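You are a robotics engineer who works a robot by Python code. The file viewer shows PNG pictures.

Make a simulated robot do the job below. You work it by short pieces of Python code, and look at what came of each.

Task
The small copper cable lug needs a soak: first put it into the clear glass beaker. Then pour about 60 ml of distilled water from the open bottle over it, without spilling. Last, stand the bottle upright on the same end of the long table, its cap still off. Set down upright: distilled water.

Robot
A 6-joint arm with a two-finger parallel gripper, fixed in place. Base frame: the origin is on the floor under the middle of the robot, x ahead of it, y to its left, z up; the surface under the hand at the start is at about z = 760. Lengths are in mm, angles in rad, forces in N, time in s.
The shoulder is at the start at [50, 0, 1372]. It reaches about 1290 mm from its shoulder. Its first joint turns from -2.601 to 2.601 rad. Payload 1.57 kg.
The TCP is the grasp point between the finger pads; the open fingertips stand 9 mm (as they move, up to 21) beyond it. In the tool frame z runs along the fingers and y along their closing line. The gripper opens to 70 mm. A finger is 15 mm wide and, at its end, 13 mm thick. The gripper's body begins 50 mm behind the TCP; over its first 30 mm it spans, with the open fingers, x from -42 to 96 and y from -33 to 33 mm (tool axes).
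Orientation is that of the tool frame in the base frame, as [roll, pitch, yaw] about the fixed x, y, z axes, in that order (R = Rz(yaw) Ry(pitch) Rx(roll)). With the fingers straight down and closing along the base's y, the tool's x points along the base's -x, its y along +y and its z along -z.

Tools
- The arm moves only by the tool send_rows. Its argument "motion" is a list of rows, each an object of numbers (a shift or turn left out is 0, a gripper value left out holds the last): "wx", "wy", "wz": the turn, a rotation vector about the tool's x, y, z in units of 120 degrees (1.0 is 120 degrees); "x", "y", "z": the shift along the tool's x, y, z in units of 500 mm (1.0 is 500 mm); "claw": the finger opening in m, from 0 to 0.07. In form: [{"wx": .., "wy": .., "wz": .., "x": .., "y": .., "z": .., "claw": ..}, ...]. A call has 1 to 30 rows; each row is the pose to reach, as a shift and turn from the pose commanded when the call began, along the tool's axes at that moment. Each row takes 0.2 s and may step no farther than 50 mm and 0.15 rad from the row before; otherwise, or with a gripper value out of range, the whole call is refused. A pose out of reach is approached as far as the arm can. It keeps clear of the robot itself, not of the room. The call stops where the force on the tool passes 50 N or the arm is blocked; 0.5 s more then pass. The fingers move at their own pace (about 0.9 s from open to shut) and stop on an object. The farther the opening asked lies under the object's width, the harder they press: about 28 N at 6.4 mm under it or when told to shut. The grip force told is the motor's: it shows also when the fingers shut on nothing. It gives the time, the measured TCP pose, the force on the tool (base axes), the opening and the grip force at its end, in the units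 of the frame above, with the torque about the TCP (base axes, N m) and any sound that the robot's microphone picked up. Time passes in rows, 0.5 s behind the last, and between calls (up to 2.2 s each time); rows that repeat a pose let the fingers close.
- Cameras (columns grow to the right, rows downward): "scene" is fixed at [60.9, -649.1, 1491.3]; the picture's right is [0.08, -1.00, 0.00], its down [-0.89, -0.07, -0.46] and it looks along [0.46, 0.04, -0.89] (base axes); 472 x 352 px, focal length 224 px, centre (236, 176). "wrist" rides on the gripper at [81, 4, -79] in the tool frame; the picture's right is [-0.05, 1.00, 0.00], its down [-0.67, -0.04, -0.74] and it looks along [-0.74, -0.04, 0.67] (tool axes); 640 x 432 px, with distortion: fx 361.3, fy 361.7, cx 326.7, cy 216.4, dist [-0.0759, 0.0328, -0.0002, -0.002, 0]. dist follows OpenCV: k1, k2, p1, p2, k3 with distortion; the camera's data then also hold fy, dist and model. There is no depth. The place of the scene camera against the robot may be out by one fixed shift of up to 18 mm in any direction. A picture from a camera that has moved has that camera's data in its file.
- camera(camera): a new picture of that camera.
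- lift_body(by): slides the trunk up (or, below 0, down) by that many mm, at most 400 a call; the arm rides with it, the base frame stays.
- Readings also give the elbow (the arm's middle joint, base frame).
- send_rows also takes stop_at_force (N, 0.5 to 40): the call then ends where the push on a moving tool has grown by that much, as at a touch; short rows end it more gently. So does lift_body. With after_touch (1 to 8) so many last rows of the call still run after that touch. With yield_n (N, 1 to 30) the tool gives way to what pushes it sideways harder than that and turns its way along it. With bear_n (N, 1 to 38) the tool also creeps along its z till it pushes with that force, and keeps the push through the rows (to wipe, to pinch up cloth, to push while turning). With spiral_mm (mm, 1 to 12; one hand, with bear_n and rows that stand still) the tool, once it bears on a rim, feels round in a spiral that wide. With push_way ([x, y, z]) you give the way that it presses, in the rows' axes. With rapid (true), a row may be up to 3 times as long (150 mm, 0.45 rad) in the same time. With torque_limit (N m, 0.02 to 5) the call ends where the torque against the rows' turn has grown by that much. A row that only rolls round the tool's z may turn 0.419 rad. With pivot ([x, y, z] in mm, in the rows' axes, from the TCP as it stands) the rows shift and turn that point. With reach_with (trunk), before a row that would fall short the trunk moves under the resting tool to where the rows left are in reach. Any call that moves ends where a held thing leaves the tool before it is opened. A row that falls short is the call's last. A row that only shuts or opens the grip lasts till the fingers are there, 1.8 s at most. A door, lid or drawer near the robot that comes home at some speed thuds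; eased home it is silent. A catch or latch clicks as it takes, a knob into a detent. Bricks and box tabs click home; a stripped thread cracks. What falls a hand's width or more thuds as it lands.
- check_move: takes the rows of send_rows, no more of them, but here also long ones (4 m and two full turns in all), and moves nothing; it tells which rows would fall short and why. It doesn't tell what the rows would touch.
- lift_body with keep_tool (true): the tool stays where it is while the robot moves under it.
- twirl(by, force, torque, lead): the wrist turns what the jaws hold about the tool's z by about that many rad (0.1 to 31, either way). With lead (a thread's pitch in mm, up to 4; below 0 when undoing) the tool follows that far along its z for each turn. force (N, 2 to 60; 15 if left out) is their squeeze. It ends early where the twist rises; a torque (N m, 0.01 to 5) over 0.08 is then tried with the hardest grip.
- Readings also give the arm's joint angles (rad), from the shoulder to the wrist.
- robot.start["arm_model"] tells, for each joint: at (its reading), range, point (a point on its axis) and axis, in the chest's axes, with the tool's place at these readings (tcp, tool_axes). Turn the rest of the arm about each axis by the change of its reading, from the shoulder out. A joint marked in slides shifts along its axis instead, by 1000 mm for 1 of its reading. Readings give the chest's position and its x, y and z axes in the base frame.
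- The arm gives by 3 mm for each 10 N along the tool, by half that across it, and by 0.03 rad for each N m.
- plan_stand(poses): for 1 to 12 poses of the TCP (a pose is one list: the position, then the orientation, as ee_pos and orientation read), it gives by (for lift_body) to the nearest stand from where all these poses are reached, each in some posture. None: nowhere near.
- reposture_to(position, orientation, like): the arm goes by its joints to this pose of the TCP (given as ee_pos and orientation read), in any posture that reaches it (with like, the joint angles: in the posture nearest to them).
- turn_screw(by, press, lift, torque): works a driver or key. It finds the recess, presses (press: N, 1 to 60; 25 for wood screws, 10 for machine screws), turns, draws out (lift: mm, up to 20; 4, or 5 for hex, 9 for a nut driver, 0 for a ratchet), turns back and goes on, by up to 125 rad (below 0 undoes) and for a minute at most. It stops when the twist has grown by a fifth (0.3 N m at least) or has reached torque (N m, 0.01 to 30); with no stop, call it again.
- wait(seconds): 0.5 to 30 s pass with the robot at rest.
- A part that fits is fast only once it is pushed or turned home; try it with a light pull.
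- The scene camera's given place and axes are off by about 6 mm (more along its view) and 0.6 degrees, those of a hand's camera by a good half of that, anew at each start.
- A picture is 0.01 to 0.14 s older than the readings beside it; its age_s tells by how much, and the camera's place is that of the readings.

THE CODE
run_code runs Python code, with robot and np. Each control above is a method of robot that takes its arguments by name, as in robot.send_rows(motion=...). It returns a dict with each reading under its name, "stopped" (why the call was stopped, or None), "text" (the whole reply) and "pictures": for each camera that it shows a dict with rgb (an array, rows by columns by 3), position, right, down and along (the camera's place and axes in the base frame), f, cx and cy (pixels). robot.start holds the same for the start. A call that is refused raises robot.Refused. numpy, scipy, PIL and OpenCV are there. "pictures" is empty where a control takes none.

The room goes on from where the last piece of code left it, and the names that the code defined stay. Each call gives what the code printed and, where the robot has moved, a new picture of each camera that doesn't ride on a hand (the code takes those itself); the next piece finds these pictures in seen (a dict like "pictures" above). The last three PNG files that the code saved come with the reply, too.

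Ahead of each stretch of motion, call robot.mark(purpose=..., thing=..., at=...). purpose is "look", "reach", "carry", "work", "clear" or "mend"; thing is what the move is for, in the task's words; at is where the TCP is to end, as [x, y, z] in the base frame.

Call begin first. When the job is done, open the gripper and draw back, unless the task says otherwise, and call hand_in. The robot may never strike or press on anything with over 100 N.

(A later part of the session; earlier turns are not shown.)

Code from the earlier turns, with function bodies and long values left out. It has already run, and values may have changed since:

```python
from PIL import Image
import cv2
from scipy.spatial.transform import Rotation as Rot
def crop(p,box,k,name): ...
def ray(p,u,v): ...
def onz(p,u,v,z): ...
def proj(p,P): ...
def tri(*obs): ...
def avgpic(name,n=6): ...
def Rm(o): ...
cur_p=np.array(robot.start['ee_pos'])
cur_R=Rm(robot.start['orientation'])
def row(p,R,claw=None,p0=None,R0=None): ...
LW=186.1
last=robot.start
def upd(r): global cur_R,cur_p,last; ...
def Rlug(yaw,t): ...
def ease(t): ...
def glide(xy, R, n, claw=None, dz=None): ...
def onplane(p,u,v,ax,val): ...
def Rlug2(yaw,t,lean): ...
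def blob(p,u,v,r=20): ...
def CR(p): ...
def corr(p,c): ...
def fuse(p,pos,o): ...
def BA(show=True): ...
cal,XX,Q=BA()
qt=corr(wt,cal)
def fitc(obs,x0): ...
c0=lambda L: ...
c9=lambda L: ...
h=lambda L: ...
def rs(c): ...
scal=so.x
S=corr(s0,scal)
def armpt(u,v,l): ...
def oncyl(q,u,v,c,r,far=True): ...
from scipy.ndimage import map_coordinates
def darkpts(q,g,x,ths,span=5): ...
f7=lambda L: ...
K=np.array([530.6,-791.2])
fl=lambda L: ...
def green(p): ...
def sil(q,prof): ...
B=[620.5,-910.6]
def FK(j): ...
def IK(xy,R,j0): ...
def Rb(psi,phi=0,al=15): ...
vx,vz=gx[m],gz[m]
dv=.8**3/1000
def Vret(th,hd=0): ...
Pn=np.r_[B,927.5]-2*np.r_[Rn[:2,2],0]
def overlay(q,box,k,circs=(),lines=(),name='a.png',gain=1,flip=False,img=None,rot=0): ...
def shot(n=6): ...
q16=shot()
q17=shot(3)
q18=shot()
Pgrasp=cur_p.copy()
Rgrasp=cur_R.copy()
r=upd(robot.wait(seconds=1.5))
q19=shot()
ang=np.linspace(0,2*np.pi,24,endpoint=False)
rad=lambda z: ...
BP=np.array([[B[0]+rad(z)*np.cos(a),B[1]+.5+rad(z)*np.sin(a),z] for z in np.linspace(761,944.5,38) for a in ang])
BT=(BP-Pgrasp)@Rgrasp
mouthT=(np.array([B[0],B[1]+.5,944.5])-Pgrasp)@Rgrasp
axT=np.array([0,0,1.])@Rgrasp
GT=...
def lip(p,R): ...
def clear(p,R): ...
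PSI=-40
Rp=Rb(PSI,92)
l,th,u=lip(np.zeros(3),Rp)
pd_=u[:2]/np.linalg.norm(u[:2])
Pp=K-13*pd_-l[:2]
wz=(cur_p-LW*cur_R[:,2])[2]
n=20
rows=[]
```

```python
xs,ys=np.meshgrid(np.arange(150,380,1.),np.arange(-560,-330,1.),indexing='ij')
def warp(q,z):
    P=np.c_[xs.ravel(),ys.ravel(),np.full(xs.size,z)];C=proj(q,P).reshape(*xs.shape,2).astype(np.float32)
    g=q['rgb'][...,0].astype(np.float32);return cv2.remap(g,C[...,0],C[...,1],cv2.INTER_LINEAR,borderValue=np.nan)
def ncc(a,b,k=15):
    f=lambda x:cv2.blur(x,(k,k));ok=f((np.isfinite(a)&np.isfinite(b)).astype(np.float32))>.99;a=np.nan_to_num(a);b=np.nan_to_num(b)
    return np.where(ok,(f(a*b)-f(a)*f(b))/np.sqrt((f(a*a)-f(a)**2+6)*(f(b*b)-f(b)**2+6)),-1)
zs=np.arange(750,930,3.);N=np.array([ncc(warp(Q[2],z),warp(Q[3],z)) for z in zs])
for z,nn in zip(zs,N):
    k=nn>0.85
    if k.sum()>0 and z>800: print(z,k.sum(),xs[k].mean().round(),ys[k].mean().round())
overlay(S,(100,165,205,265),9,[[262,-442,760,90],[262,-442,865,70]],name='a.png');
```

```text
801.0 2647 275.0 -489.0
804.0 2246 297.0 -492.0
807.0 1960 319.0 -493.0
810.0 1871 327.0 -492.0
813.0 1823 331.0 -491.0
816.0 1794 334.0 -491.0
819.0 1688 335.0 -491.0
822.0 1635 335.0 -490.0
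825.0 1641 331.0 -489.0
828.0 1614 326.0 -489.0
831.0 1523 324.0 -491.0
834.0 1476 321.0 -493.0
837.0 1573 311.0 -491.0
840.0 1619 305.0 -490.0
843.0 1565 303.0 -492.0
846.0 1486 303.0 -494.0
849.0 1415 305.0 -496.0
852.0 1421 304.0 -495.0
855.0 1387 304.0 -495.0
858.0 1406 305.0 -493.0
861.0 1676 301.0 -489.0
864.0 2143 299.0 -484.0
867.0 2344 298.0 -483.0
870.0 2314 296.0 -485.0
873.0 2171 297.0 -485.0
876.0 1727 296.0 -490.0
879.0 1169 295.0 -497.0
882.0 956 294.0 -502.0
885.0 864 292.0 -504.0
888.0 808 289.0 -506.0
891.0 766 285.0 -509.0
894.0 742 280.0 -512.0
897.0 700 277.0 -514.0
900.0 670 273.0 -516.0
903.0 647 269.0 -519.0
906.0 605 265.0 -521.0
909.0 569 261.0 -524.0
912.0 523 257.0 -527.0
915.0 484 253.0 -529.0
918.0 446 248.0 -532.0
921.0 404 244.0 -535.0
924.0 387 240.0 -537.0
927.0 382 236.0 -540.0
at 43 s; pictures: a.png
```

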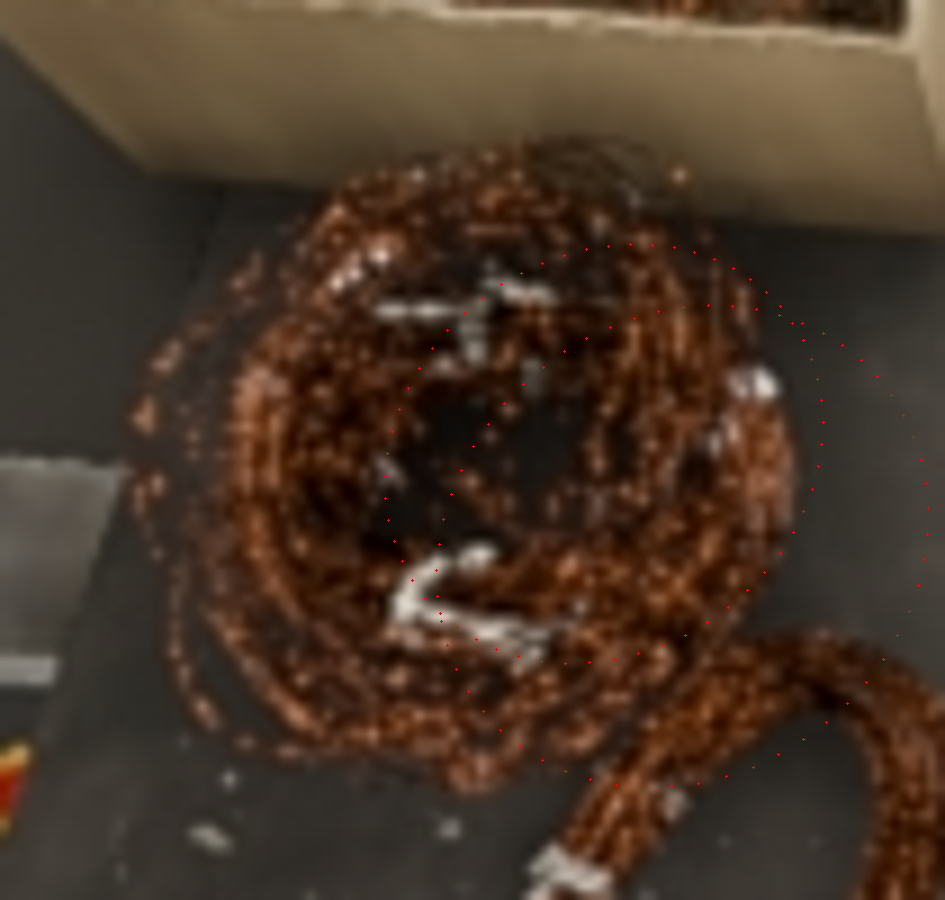

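```python
AL=11
Rp=Rb(PSI,92,AL);l,th,u=lip(np.zeros(3),Rp);pd_=u[:2]/np.linalg.norm(u[:2]);Pp=K-13*pd_-l[:2];print(Pp,pd_,th)
wz=(cur_p-LW*cur_R[:,2])[2];n=20;rows=[]
for i in range(1,n+1):
    e=ease(i/n);Ri=Rb(-15+(PSI+15)*e,72*e,14.8+(AL-14.8)*e);p=np.r_[cur_p[:2]+(Pp-cur_p[:2])*e**1.3,wz+LW*Ri[2,2]]
    rows.append(row(p,Ri))
c=robot.check_move(motion=rows)['text'];print(c)
if c.startswith('every'):
    robot.mark(purpose='carry',thing='bottle of distilled water',at=[*Pp.tolist(),897])
    upd(robot.send_rows(motion=rows))
    q20=shot();overlay(q20,(0,0,640,432),2,[[*K,855.5,34.7]],name='a.png',flip=True)
    im=((q19['rgb'].astype(float)+q20['rgb'])/2).astype(np.uint8);overlay(q20,(170,0,520,300),3,name='b.png',flip=True,img=im,gain=1.6)
```

```text
[ 516.359643   -817.22775932] [0.42477824 0.90529744] 89.04490485067731
every row is in reach
t: 47.3
ee_pos: [517.0, -818.0, 963.3]
orientation: [-1.774, 0.309, -2.331]
wrist_force: [-0.3, 0.5, -3.7]
moment: [0.39, -0.16, 0.0]
finger_gap: 26.1
grip_force: 27.9
joint angles: [1.136, 0.0, 0.147, 0.147, 1.138, -0.478, -2.436]
elbow: [332.2, -610.4, 1000.1]
joints allow a turn about the tool's z of: [5.411, -0.524]
trunk travel left (down, up): [-494.0, 476.0]
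chest position: [-0.3, -0.4, 998.6]
chest axes: [[1.0, 0.0, -0.0002], [0.0, 1.0, 0.0004], [0.0002, -0.0004, 1.0]]
at 47 s; pictures: scene, a.png, b.png
```

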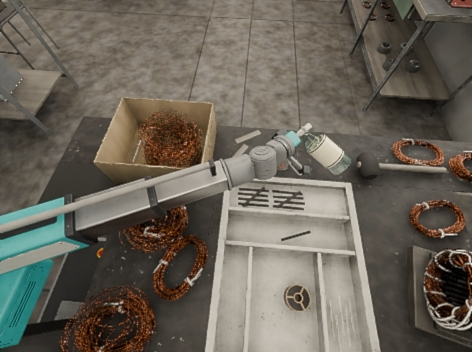

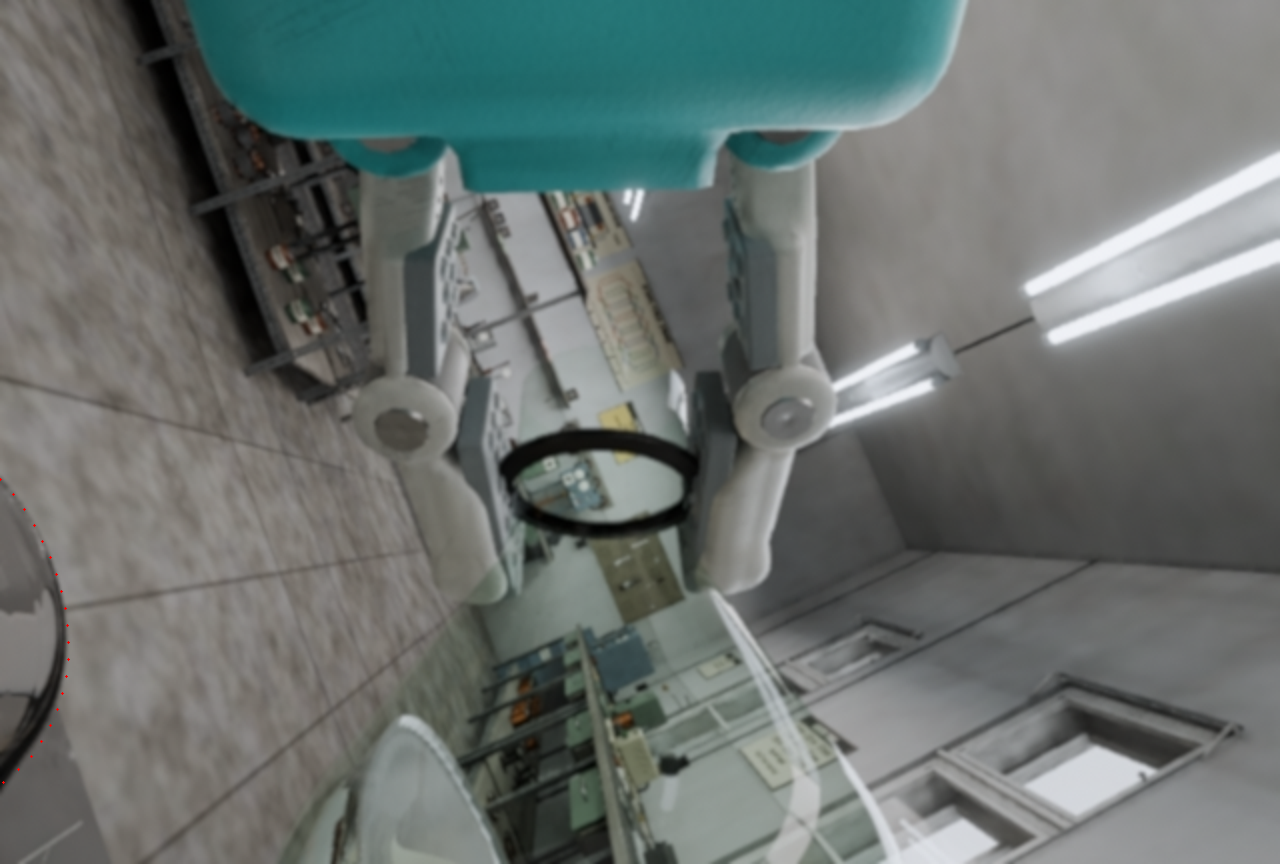

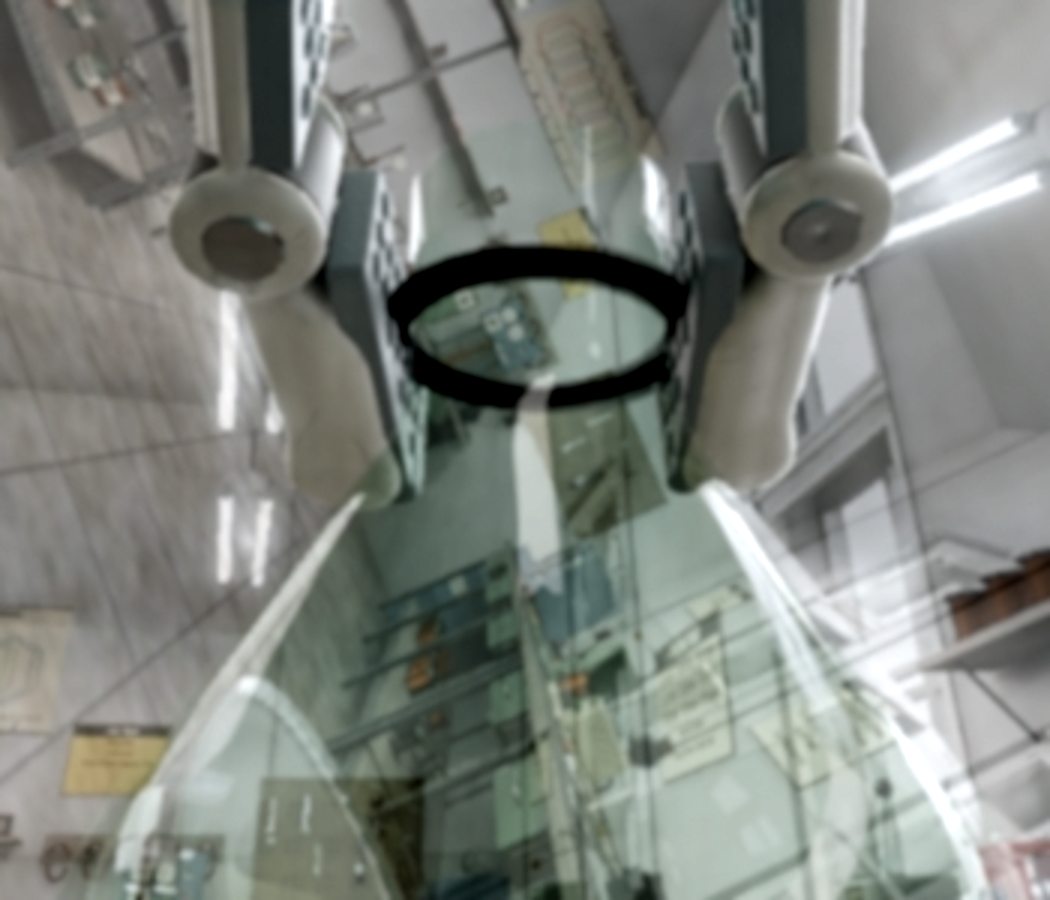

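```python
print(clear(np.r_[cur_p[:2],897.5],cur_R),lip(cur_p,cur_R))
robot.mark(purpose='carry',thing='bottle of distilled water',at=[*Pp.tolist(),897.5])
upd(robot.lift_body(by=-66))
q21=shot(8)
def waterline(p,R,V,sag=0.8):
    R=R@Rot.from_euler('z',np.radians(sag)).as_matrix()
    l,th,u=lip(p,R);t=np.radians(th);hh=np.sort((vz-943.5)*np.cos(t)-(vx-12)*np.sin(t));hd=hh[int(V/dv)]
    d=np.array([0,0,-1.])+u[2]*u;d/=np.linalg.norm(d);e=np.cross(u,d);M=p+R@mouthT;out=[]
    for z in np.arange(860,944,1.):
        r=np.interp(z,[762,766,876,885,917,944],[31,33.9,33.9,32.5,12,12]);x=12+((z-943.5)*np.cos(t)-hd)/np.sin(t)
        if abs(x)<r: out+=[M+(z-944.5)*u+x*d+sg*np.sqrt(r*r-x*x)*e for sg in(-1,1)]
    return out,th,hd
wl,th,hd=waterline(cur_p,cur_R,255);print(th,hd)
overlay(q21,(0,0,640,432),2,[[*K,855.5,34.7],[*K,780.3,32.7]],[wl],name='a.png',rot=-1);
```

```text
[13.4 10.  46.4] (array([ 527.96386413, -801.44497203,  957.01924652]), np.float64(69.86929523680315), array([0.44293251, 0.82786635, 0.34416291]))
t: 48.6
ee_pos: [515.9, -816.7, 897.5]
orientation: [-1.775, 0.311, -2.327]
wrist_force: [0.7, -1.0, -4.5]
moment: [0.42, -0.21, -0.01]
finger_gap: 26.1
grip_force: 27.9
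joint angles: [1.136, 0.0, 0.145, 0.145, 1.143, -0.478, -2.442]
elbow: [330.4, -607.0, 932.5]
trunk travel left (down, up): [-428.0, 542.0]
chest position: [1.2, -0.3, 933.5]
chest axes: [[1.0, 0.0, -0.0002], [0.0, 1.0, 0.0004], [0.0002, -0.0004, 1.0]]
68.97580587451482 -27.821020108422562
at 49 s; pictures: scene, a.png
```

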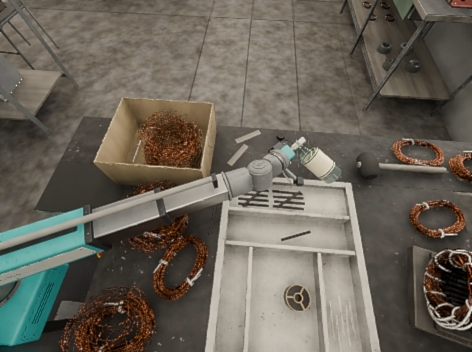

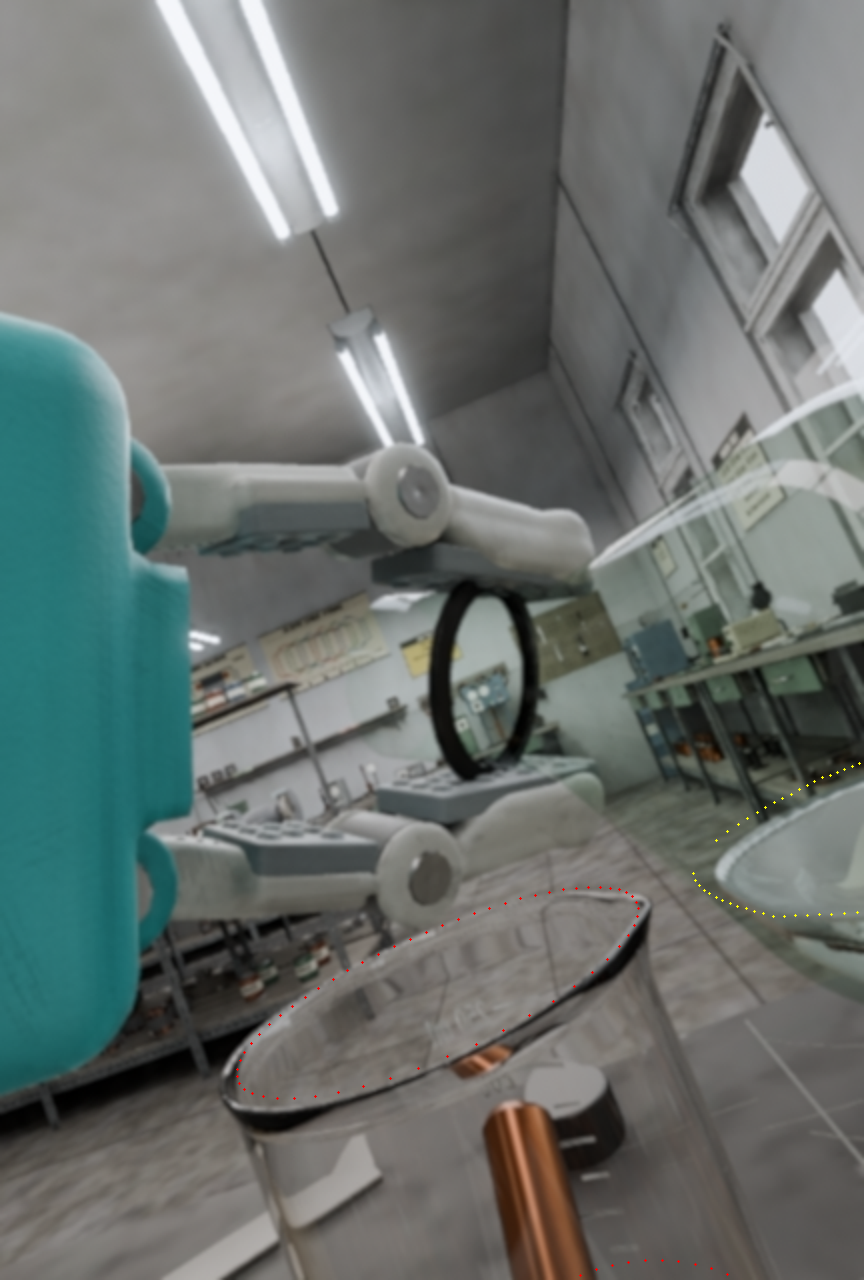

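```python
Fs=[]
for i in range(3):
    r=robot.wait(seconds=2.5);Fs.append(r['mean force']);print(r['t'],r['mean force'])
F0=np.mean(Fs,0);print(F0);upd(r)
def camat(p,R):
    q=dict(qt);q['position']=p+R@qt['position']
    for k in('right','down','along'): q[k]=R@qt[k]
    return q
for dphi in (0,10,19):
    q=camat(cur_p,cur_R@Rot.from_euler('z',-np.radians(dphi)).as_matrix())
    print(dphi,[proj(q,[563.2,-799.6,z])[0].round() for z in (770,777.2,780.3,784.5,792)])
q22=shot(8)
print('shift',cv2.phaseCorrelate(q21['rgb'][150:230,290:400,0].astype(float),q22['rgb'][150:230,290:400,0].astype(float)))
overlay(q22,(400,0,640,330),4,name='a.png',rot=-1,gain=1.6)
s3=avgpic('scene',8);overlay(corr(s3,scal),(255,120,350,190),11,[[*K,855.5,34.7],[*K,762,34]],[cur_p+BT[::1][np.r_[0:24,22*24:23*24]]@cur_R.T],name='b.png');
```

```text
51.1 [0.07, -0.04, -4.41]
53.6 [0.07, 0.17, -4.25]
56.1 [-0.19, -0.06, -4.48]
[-0.01666667  0.02333333 -4.38      ]
t: 56.1
ee_pos: [515.9, -816.6, 897.5]
orientation: [-1.775, 0.311, -2.327]
wrist_force: [-0.1, 0.3, -4.6]
mean force: [-0.19, -0.06, -4.48]
moment: [0.37, -0.2, -0.01]
finger_gap: 26.1
grip_force: 28.5
joint angles: [1.136, 0.0, 0.145, 0.145, 1.143, -0.478, -2.442]
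elbow: [330.4, -607.0, 932.5]
trunk travel left (down, up): [-428.0, 542.0]
chest position: [1.2, -0.3, 933.5]
chest axes: [[1.0, 0.0, -0.0002], [0.0, 1.0, 0.0004], [0.0002, -0.0004, 1.0]]
0 [array([655., 101.]), array([637., 109.]), array([630., 112.]), array([619., 116.]), array([601., 123.])]
10 [array([618., 146.]), array([603., 150.]), array([597., 152.]), array([588., 155.]), array([573., 159.])]
19 [array([585., 179.]), array([573., 181.]), array([567., 182.]), array([560., 183.]), array([546., 185.])]
shift ((-0.10795528892224127, 0.07715767284121), 0.9887166710821494)
at 56 s; pictures: scene, a.png, b.png
```

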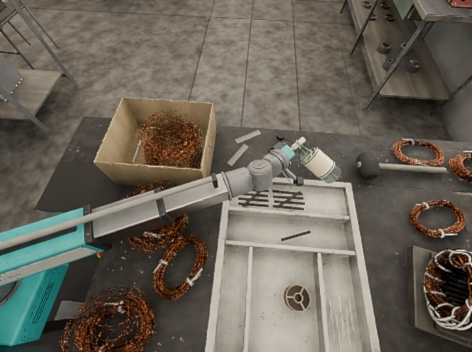

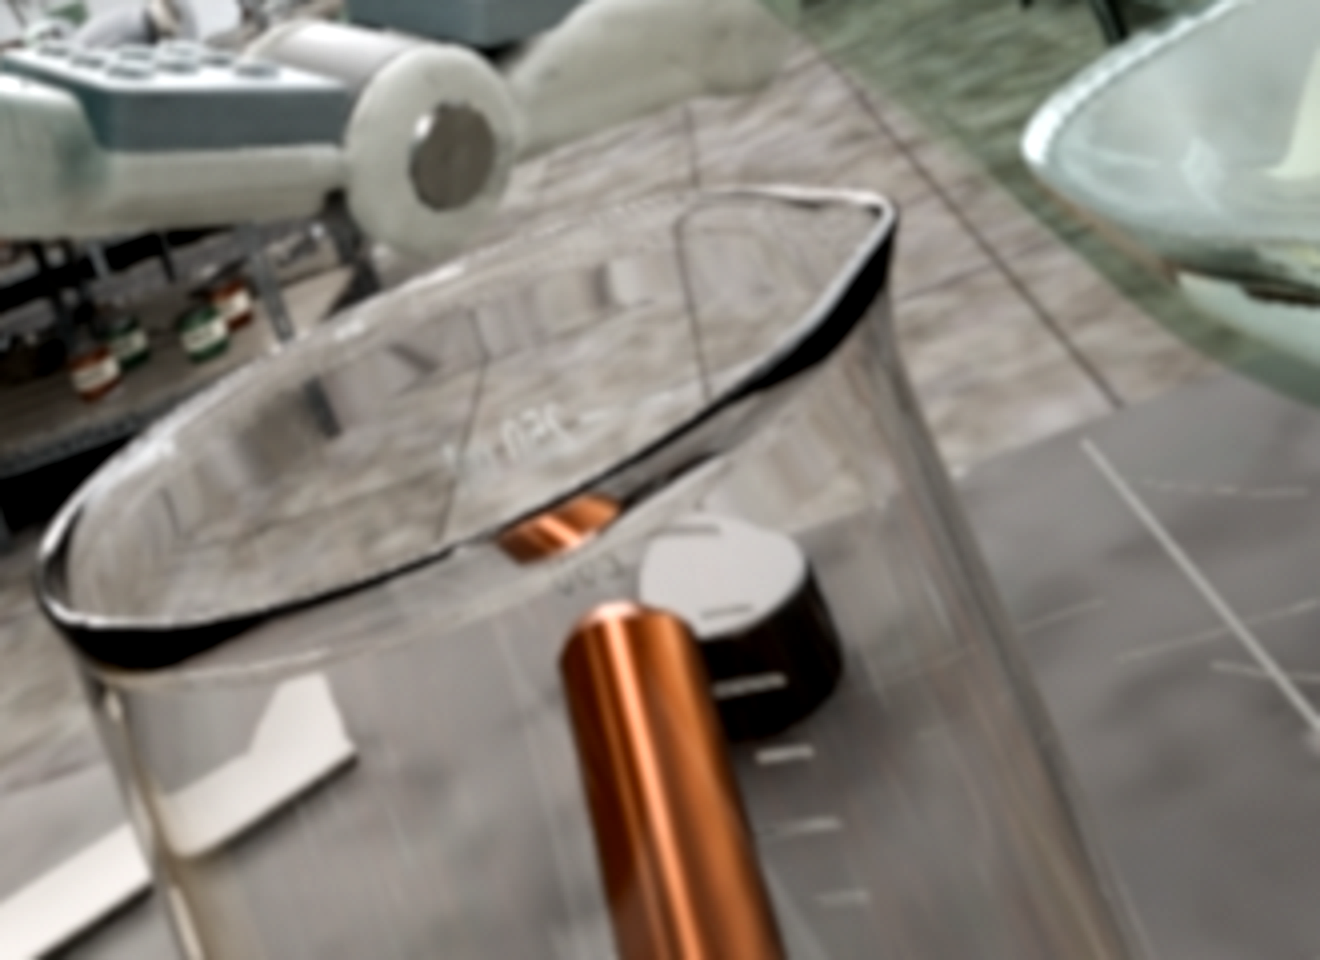

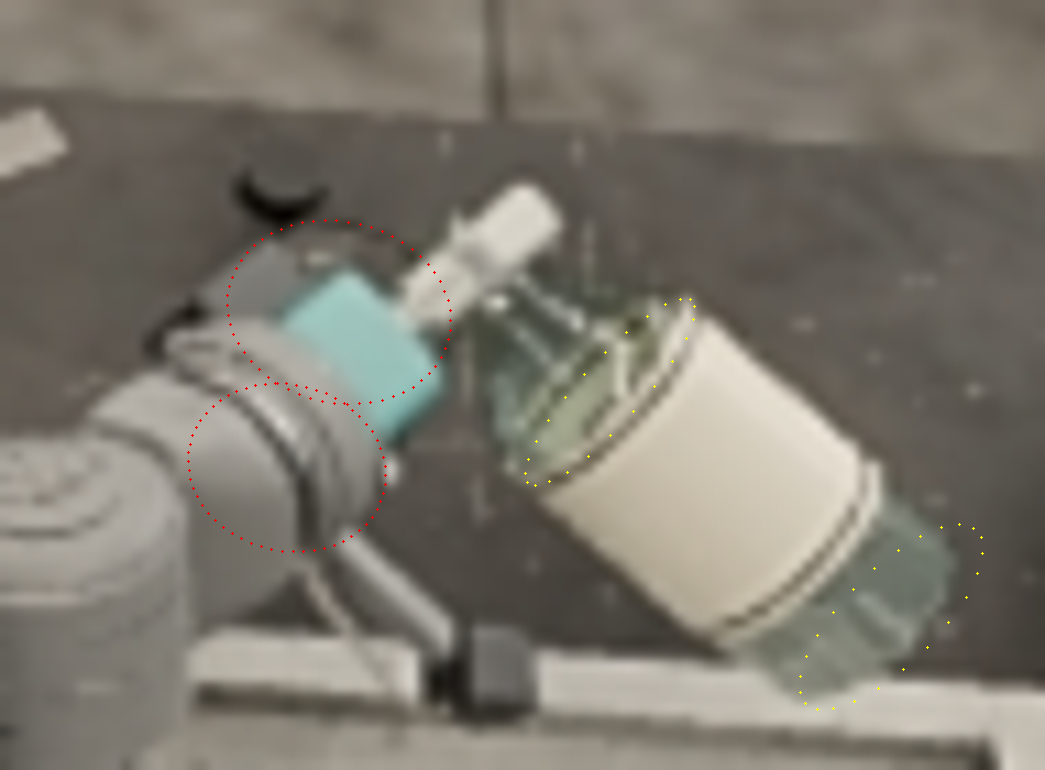

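```python
PHI=0
def roll(deg,n,hold=0):
    global PHI
    rows=[dict(wz=float(-deg*ease(i/n)/120)) for i in range(1,n+1)];rows+=[rows[-1]]*hold
    r=robot.send_rows(motion=rows);PHI+=deg
    global cur_p,cur_R,last
    last=r;cur_p=np.array(r['ee_pos']);cur_R=Rm(r['orientation'])
    extra=[l for l in r['text'].split('\n') if l.split(':')[0] not in('t','ee_pos','orientation','wrist_force','moment','finger_gap','grip_force','joint angles','elbow','trunk travel left (down, up)','chest position','chest axes',"joints allow a turn about the tool's z of")]
    print('t',r['t'],'PHI',PHI,'tilt',round(lip(cur_p,cur_R)[1],2),'lip',lip(cur_p,cur_R)[0].round(1),r['joint angles'],extra);return r
robot.mark(purpose='work',thing='pour distilled water into the beaker',at=cur_p.tolist())
roll(13,10)
q23=shot(4)
wl,th,hd=waterline(cur_p,cur_R,240);print(th,hd)
overlay(q23,(250,0,640,330),3,[[*K,855.5,34.7],[*K,780.3,32.7]],[wl],name='a.png',rot=-1,gain=1.4);
```

```text
t 58.3 PHI 13 tilt 82.05 lip [ 524.6 -801.5  886.9] [1.136, 0.0, 0.147, 0.147, 1.147, -0.48, -2.667] []
81.29117860043002 -5.430239730310154
at 60 s; pictures: scene, a.png
```

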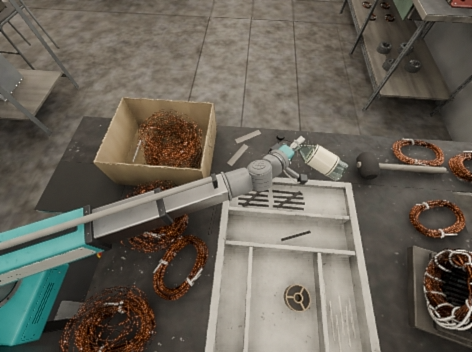

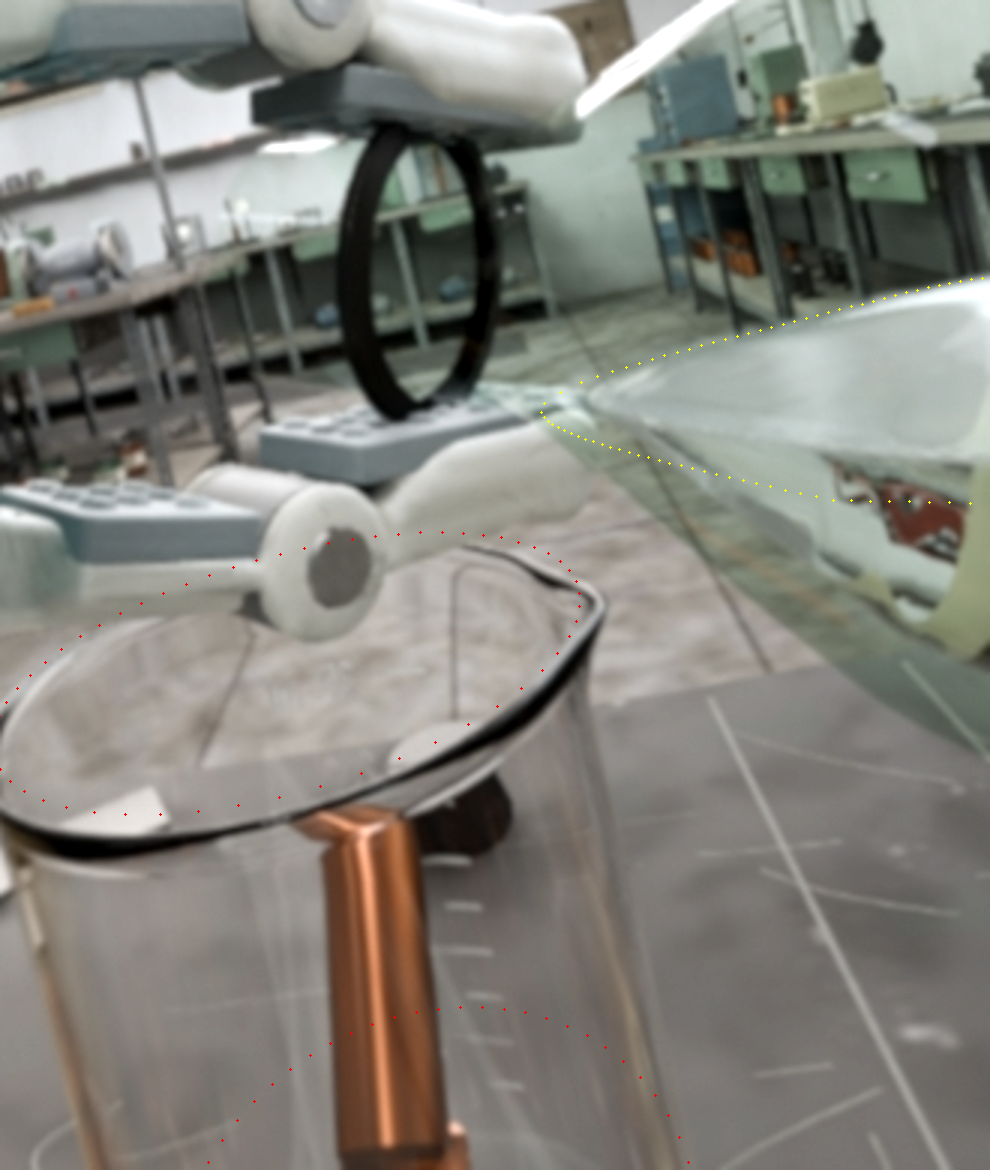

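```python
def show(qs,name='a.png',box=(330,60,640,300),k=3,gain=1.6):
    Image.fromarray(np.hstack([overlay(q,box,k,name=None,rot=-1,gain=gain) for q in qs])).save(name)
roll(5.7,7,hold=3)
qa=shot(1)
r=robot.wait(seconds=1.0);print(r['t'],r.get('sound'))
qb=shot(1)
show([qa,qb])
```

```text
t 62.1 PHI 18.7 tilt 87.78 lip [ 523.3 -802.3  884.8] [1.136, 0.0, 0.145, 0.145, 1.14, -0.476, -2.766] ['mean force: [0.1, 0.19, -4.26]']
63.8 None
at 64 s; pictures: scene, a.png
```

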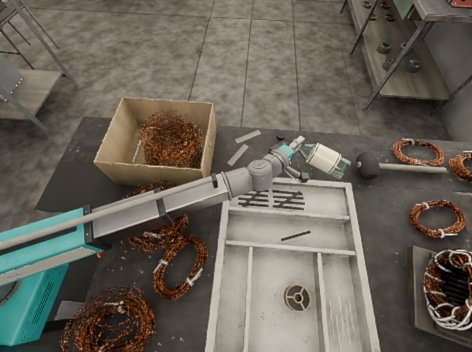

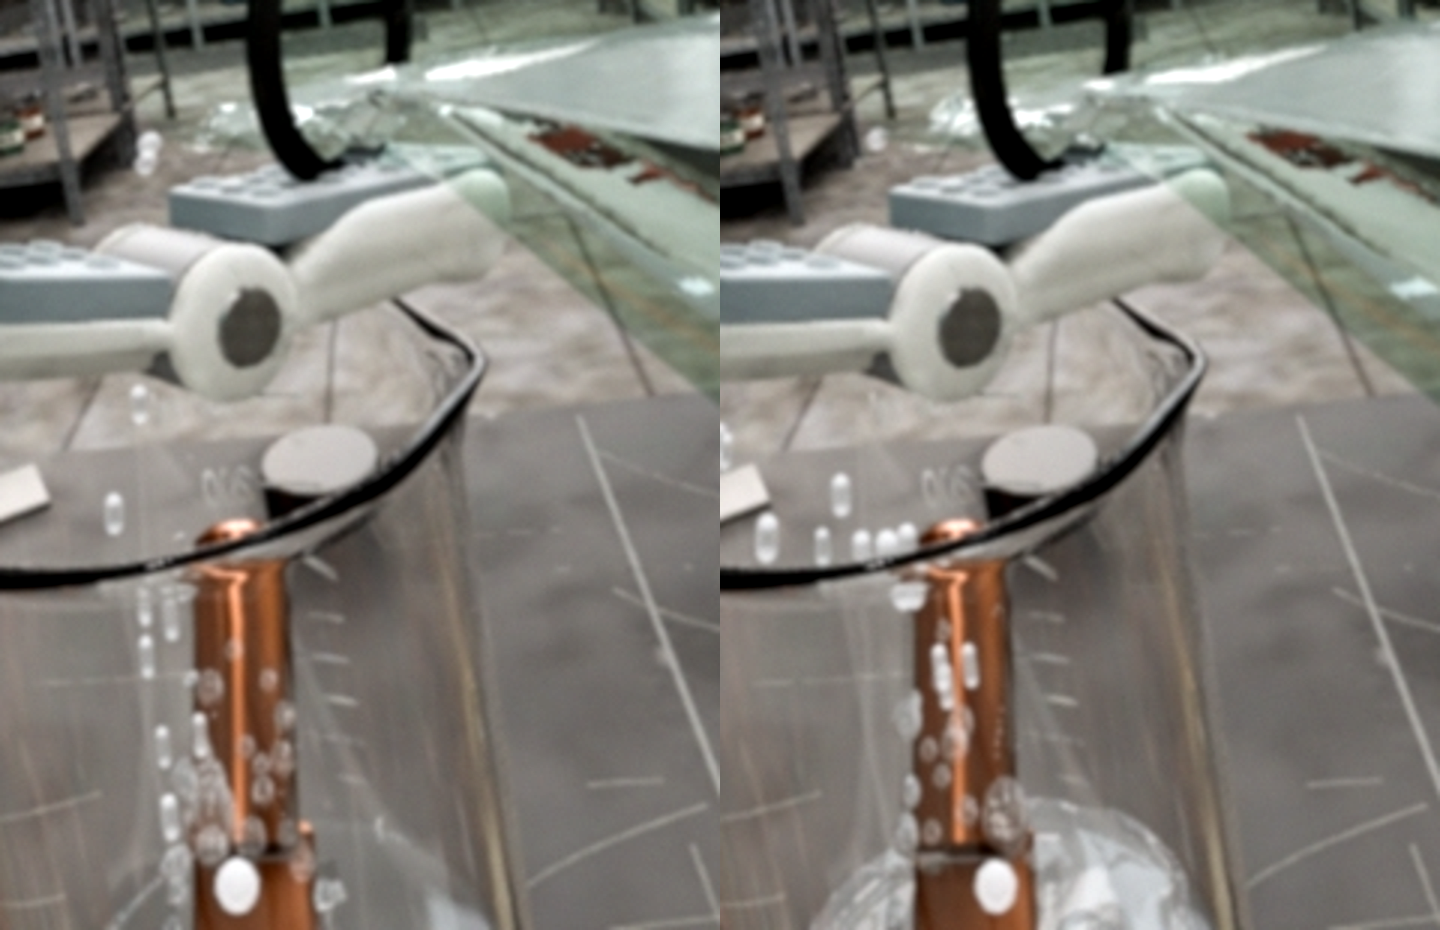

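```python
roll(1.2,5)
qa=shot(1)
r=robot.wait(seconds=1.0);print(r['t'],r.get('sound'))
qb=shot(1)
show([qa,qb],box=(330,90,640,330))
```

```text
t 68.2 PHI 19.9 tilt 88.61 lip [ 524.5 -803.2  885.1] [1.134, 0.0, 0.145, 0.145, 1.136, -0.473, -2.779] []
69.9 None
at 71 s; pictures: scene, a.png
```

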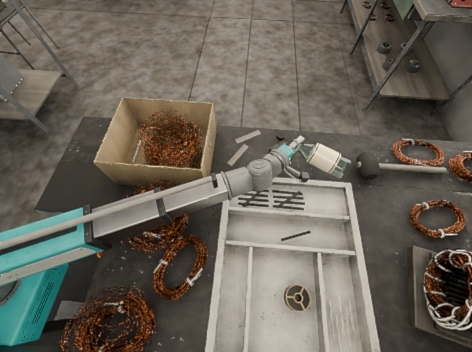

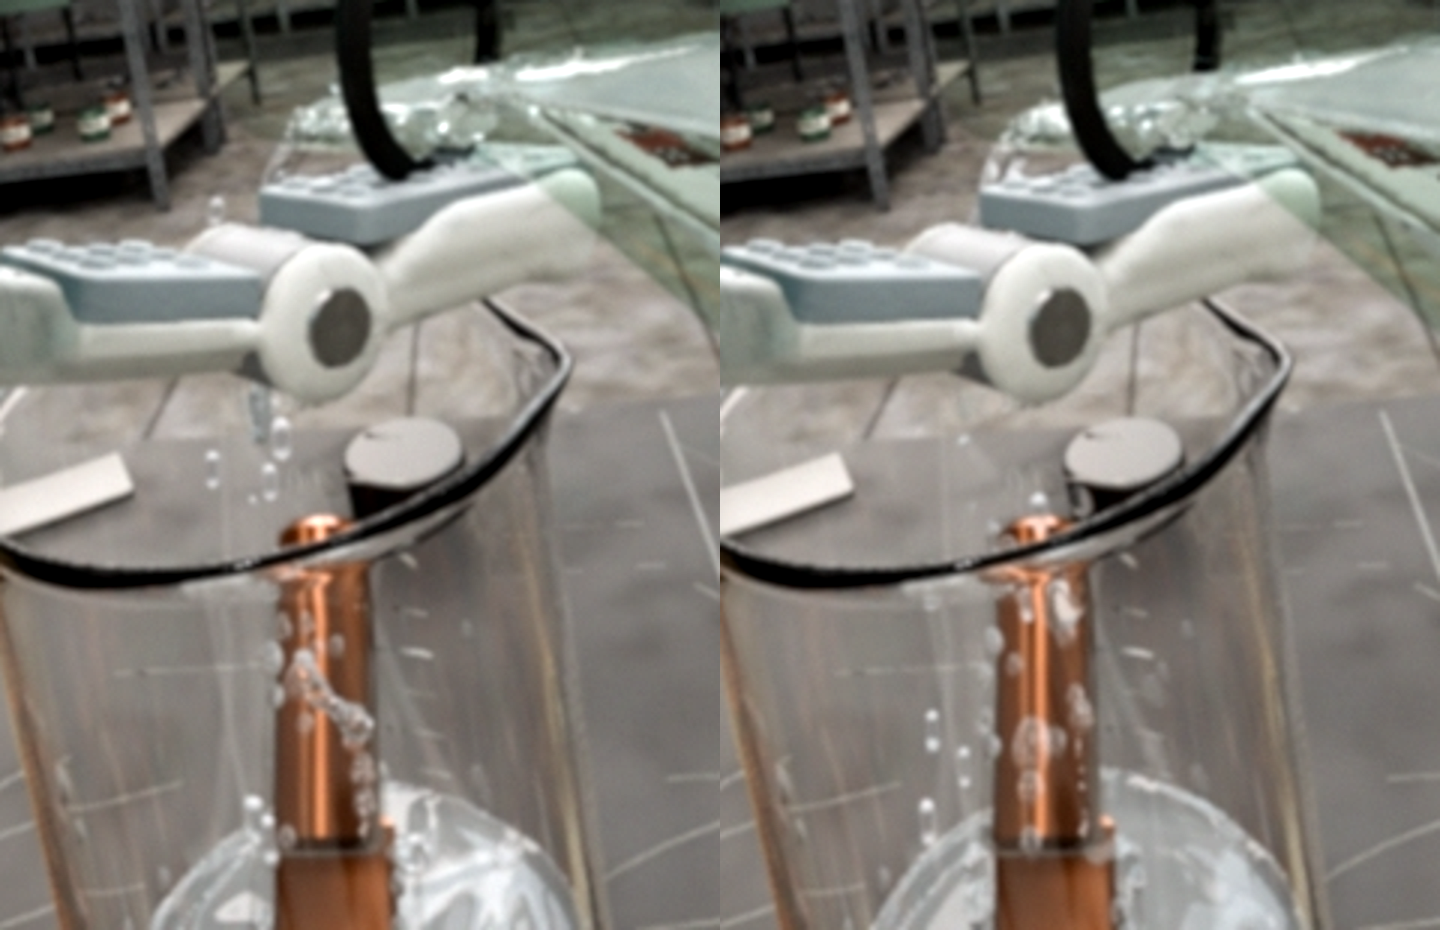

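```python
# rotated crop coords (x,y) -> pixel: u=330+y/3, v=330-x/3
def markoff(q):
    g=q['rgb'].astype(np.float32).mean(2);u0,v0=proj(q,[563.2,-799.6,792.1])[0]
    us=np.arange(-6,6.01,.25);vs=np.arange(-3,4.)
    pr=np.array([map_coordinates(g,[v0+vs,np.full(7,u0+d)],order=1).mean()-.5*map_coordinates(g,[v0+vs,np.full(7,u0+d-3)],order=1).mean()-.5*map_coordinates(g,[v0+vs,np.full(7,u0+d+3)],order=1).mean() for d in us])
    return us[pr.argmax()],u0,v0
def level(q,du,lo=5,hi=95):
    g=cv2.GaussianBlur(q['rgb'][...,2].astype(np.float32),(0,0),0.7)
    a=np.radians(np.r_[np.arange(-52,-12,1.5),np.arange(35,62,1.5)]);mls=np.arange(lo,hi,1.);sc=[]
    for ml in mls:
        C=proj(q,np.c_[K[0]+33.3*np.cos(a),K[1]+33.3*np.sin(a),np.full_like(a,762.4+ml*0.298)]);C[:,0]+=du
        f=lambda d:map_coordinates(g,[C[:,1],C[:,0]+d],order=1)
        sc.append(np.clip((f(1)+f(2.5)+f(4)-f(-1)-f(-2.5)-f(-4))/3,-25,25).mean())
    sc=np.array(sc);return mls[sc.argmax()],sc.max().round(1)
for q in (q23,qa,qb):
    du,u0,v0=markoff(q);print(du,u0,v0,330+653/3,330-420/3,level(q,du))
```

```text
6.0 560.2707013460824 170.85828613858476 547.6666666666666 190.0 (np.float64(54.0), np.float32(1.1))
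4.75 542.3341690794598 189.42432870070678 547.6666666666666 190.0 (np.float64(9.0), np.float32(10.4))
4.75 542.2649731719926 189.45994931774467 547.6666666666666 190.0 (np.float64(23.0), np.float32(12.4))
at 71 s; pictures: none, as the robot has not moved
```

```python
def quick():
    r=robot.camera(camera='wrist');return corr(fuse(r['pictures']['wrist'],last['ee_pos'],last['orientation']),cal),r.get('t')
q,t=quick();ml,sc=level(q,4.75);print(t,ml,sc);hist=[];frames=[q]
if ml<47: roll(0.7,2)
for i in range(22):
    q,t=quick();du=float(np.clip(markoff(q)[0],2.5,6));ml,sc=level(q,du,lo=25);hist.append(ml);frames.append(q);print(t,du,ml,sc)
    if ml>=57 or (len(hist)>1 and np.mean(hist[-2:])>=53): break
roll(-7,5)
robot.wait(seconds=1.0)
q24=shot(4);du=markoff(q24)[0];print(du,level(q24,du))
show([frames[-1],q24],box=(330,90,640,330))
```

```text
None 18.0 15.6
t 74.3 PHI 20.599999999999998 tilt 89.5 lip [ 523.8 -803.5  884.9] [1.136, 0.0, 0.145, 0.145, 1.141, -0.478, -2.8] []
None 4.75 25.0 12.3
None 4.5 25.0 13.7
None 4.5 25.0 15.6
None 4.75 26.0 14.9
None 4.75 27.0 16.7
None 4.75 29.0 16.6
None 4.5 30.0 16.9
None 4.5 31.0 17.3
None 4.5 31.0 14.3
None 4.5 32.0 14.6
None 4.5 33.0 16.5
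None 4.5 34.0 15.7
None 4.5 33.0 17.1
None 4.5 35.0 17.2
None 4.5 33.0 15.5
None 4.5 34.0 18.5
None 4.5 35.0 17.3
None 4.5 35.0 17.5
None 4.5 36.0 17.7
None 4.5 36.0 17.9
None 4.5 36.0 18.2
None 4.5 36.0 17.8
t 83.8 PHI 13.599999999999998 tilt 83.08 lip [ 524.2 -801.4  886.5] [1.136, 0.0, 0.145, 0.145, 1.141, -0.48, -2.681] []
4.0 (np.float64(35.0), np.float32(12.4))
at 85 s; pictures: scene, a.png
```

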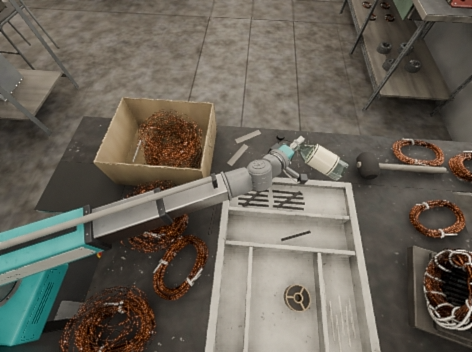

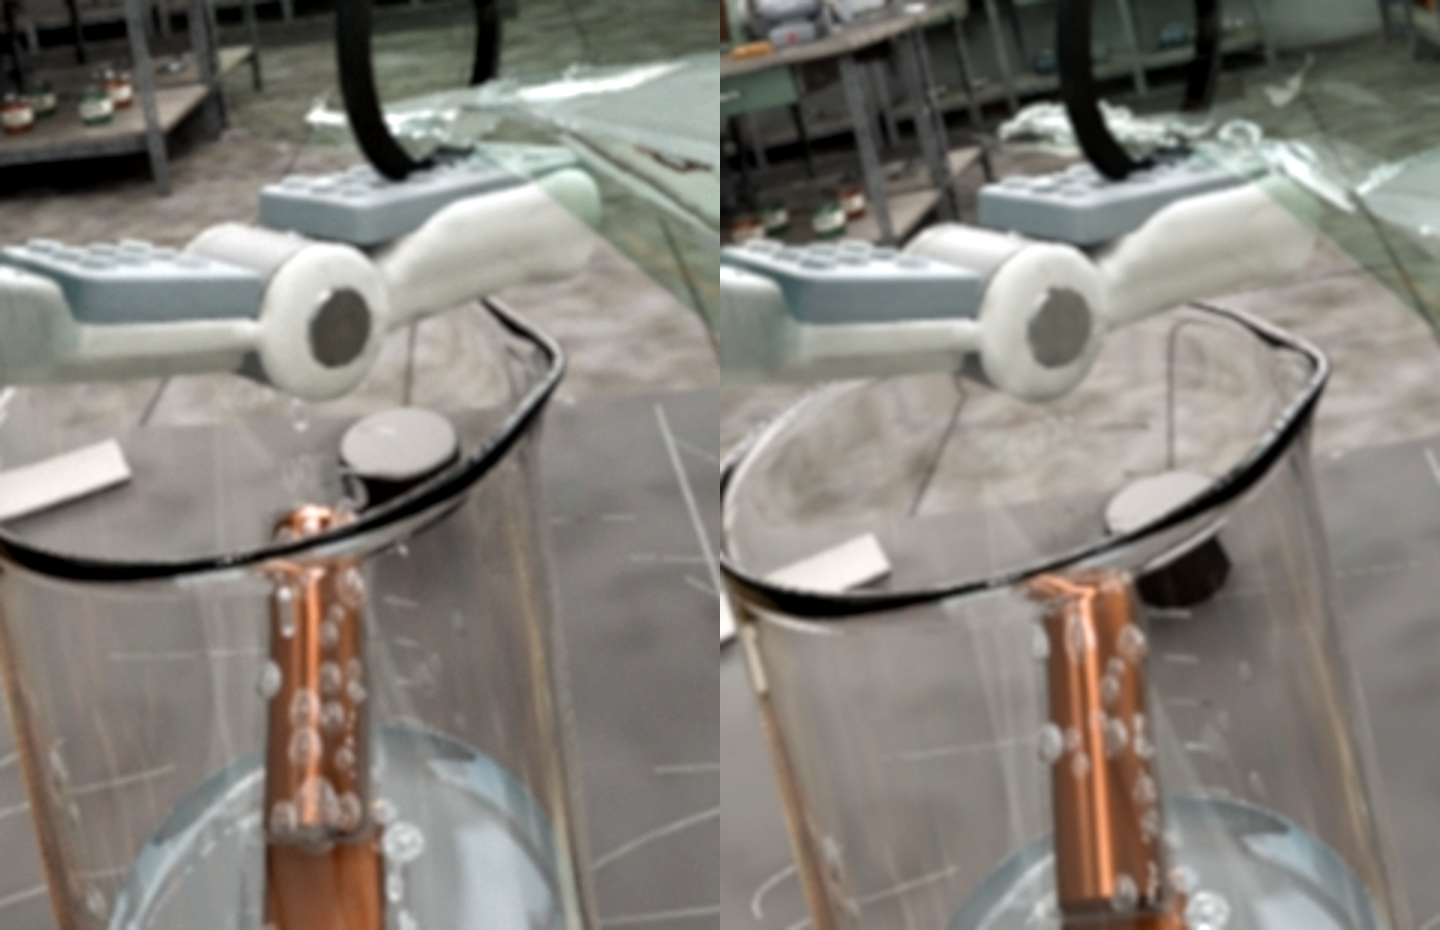

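```python
r=robot.wait(seconds=0.5);last=r;cur_p=np.array(r['ee_pos']);cur_R=Rm(r['orientation'])
q25=shot(5)
marks=[[563.2,-799.6-d,762.4+ml*0.298] for ml in range(0,251,25) for d in ((3,4,5,6) if ml%50==0 else (3,4))]
overlay(q25,(440,70,640,270),6,[[*K,855.5,34.7],[*K,762.4+45*.298,32.7]],[marks],name='a.png',rot=-1,gain=2.2)
overlay(q25,(0,0,640,432),2,name='b.png',rot=-1)
qq=dict(frames[-1]);qq['rgb']=np.mean([f['rgb'] for f in frames[-4:]],0).astype(np.uint8)
overlay(qq,(440,90,640,290),6,[[*K,855.5,34.7],[*K,762.4+45*.298,32.7]],[marks],name='c.png',rot=-1,gain=2.2);
```

```text
at 86 s; pictures: scene, a.png, b.png, c.png
```

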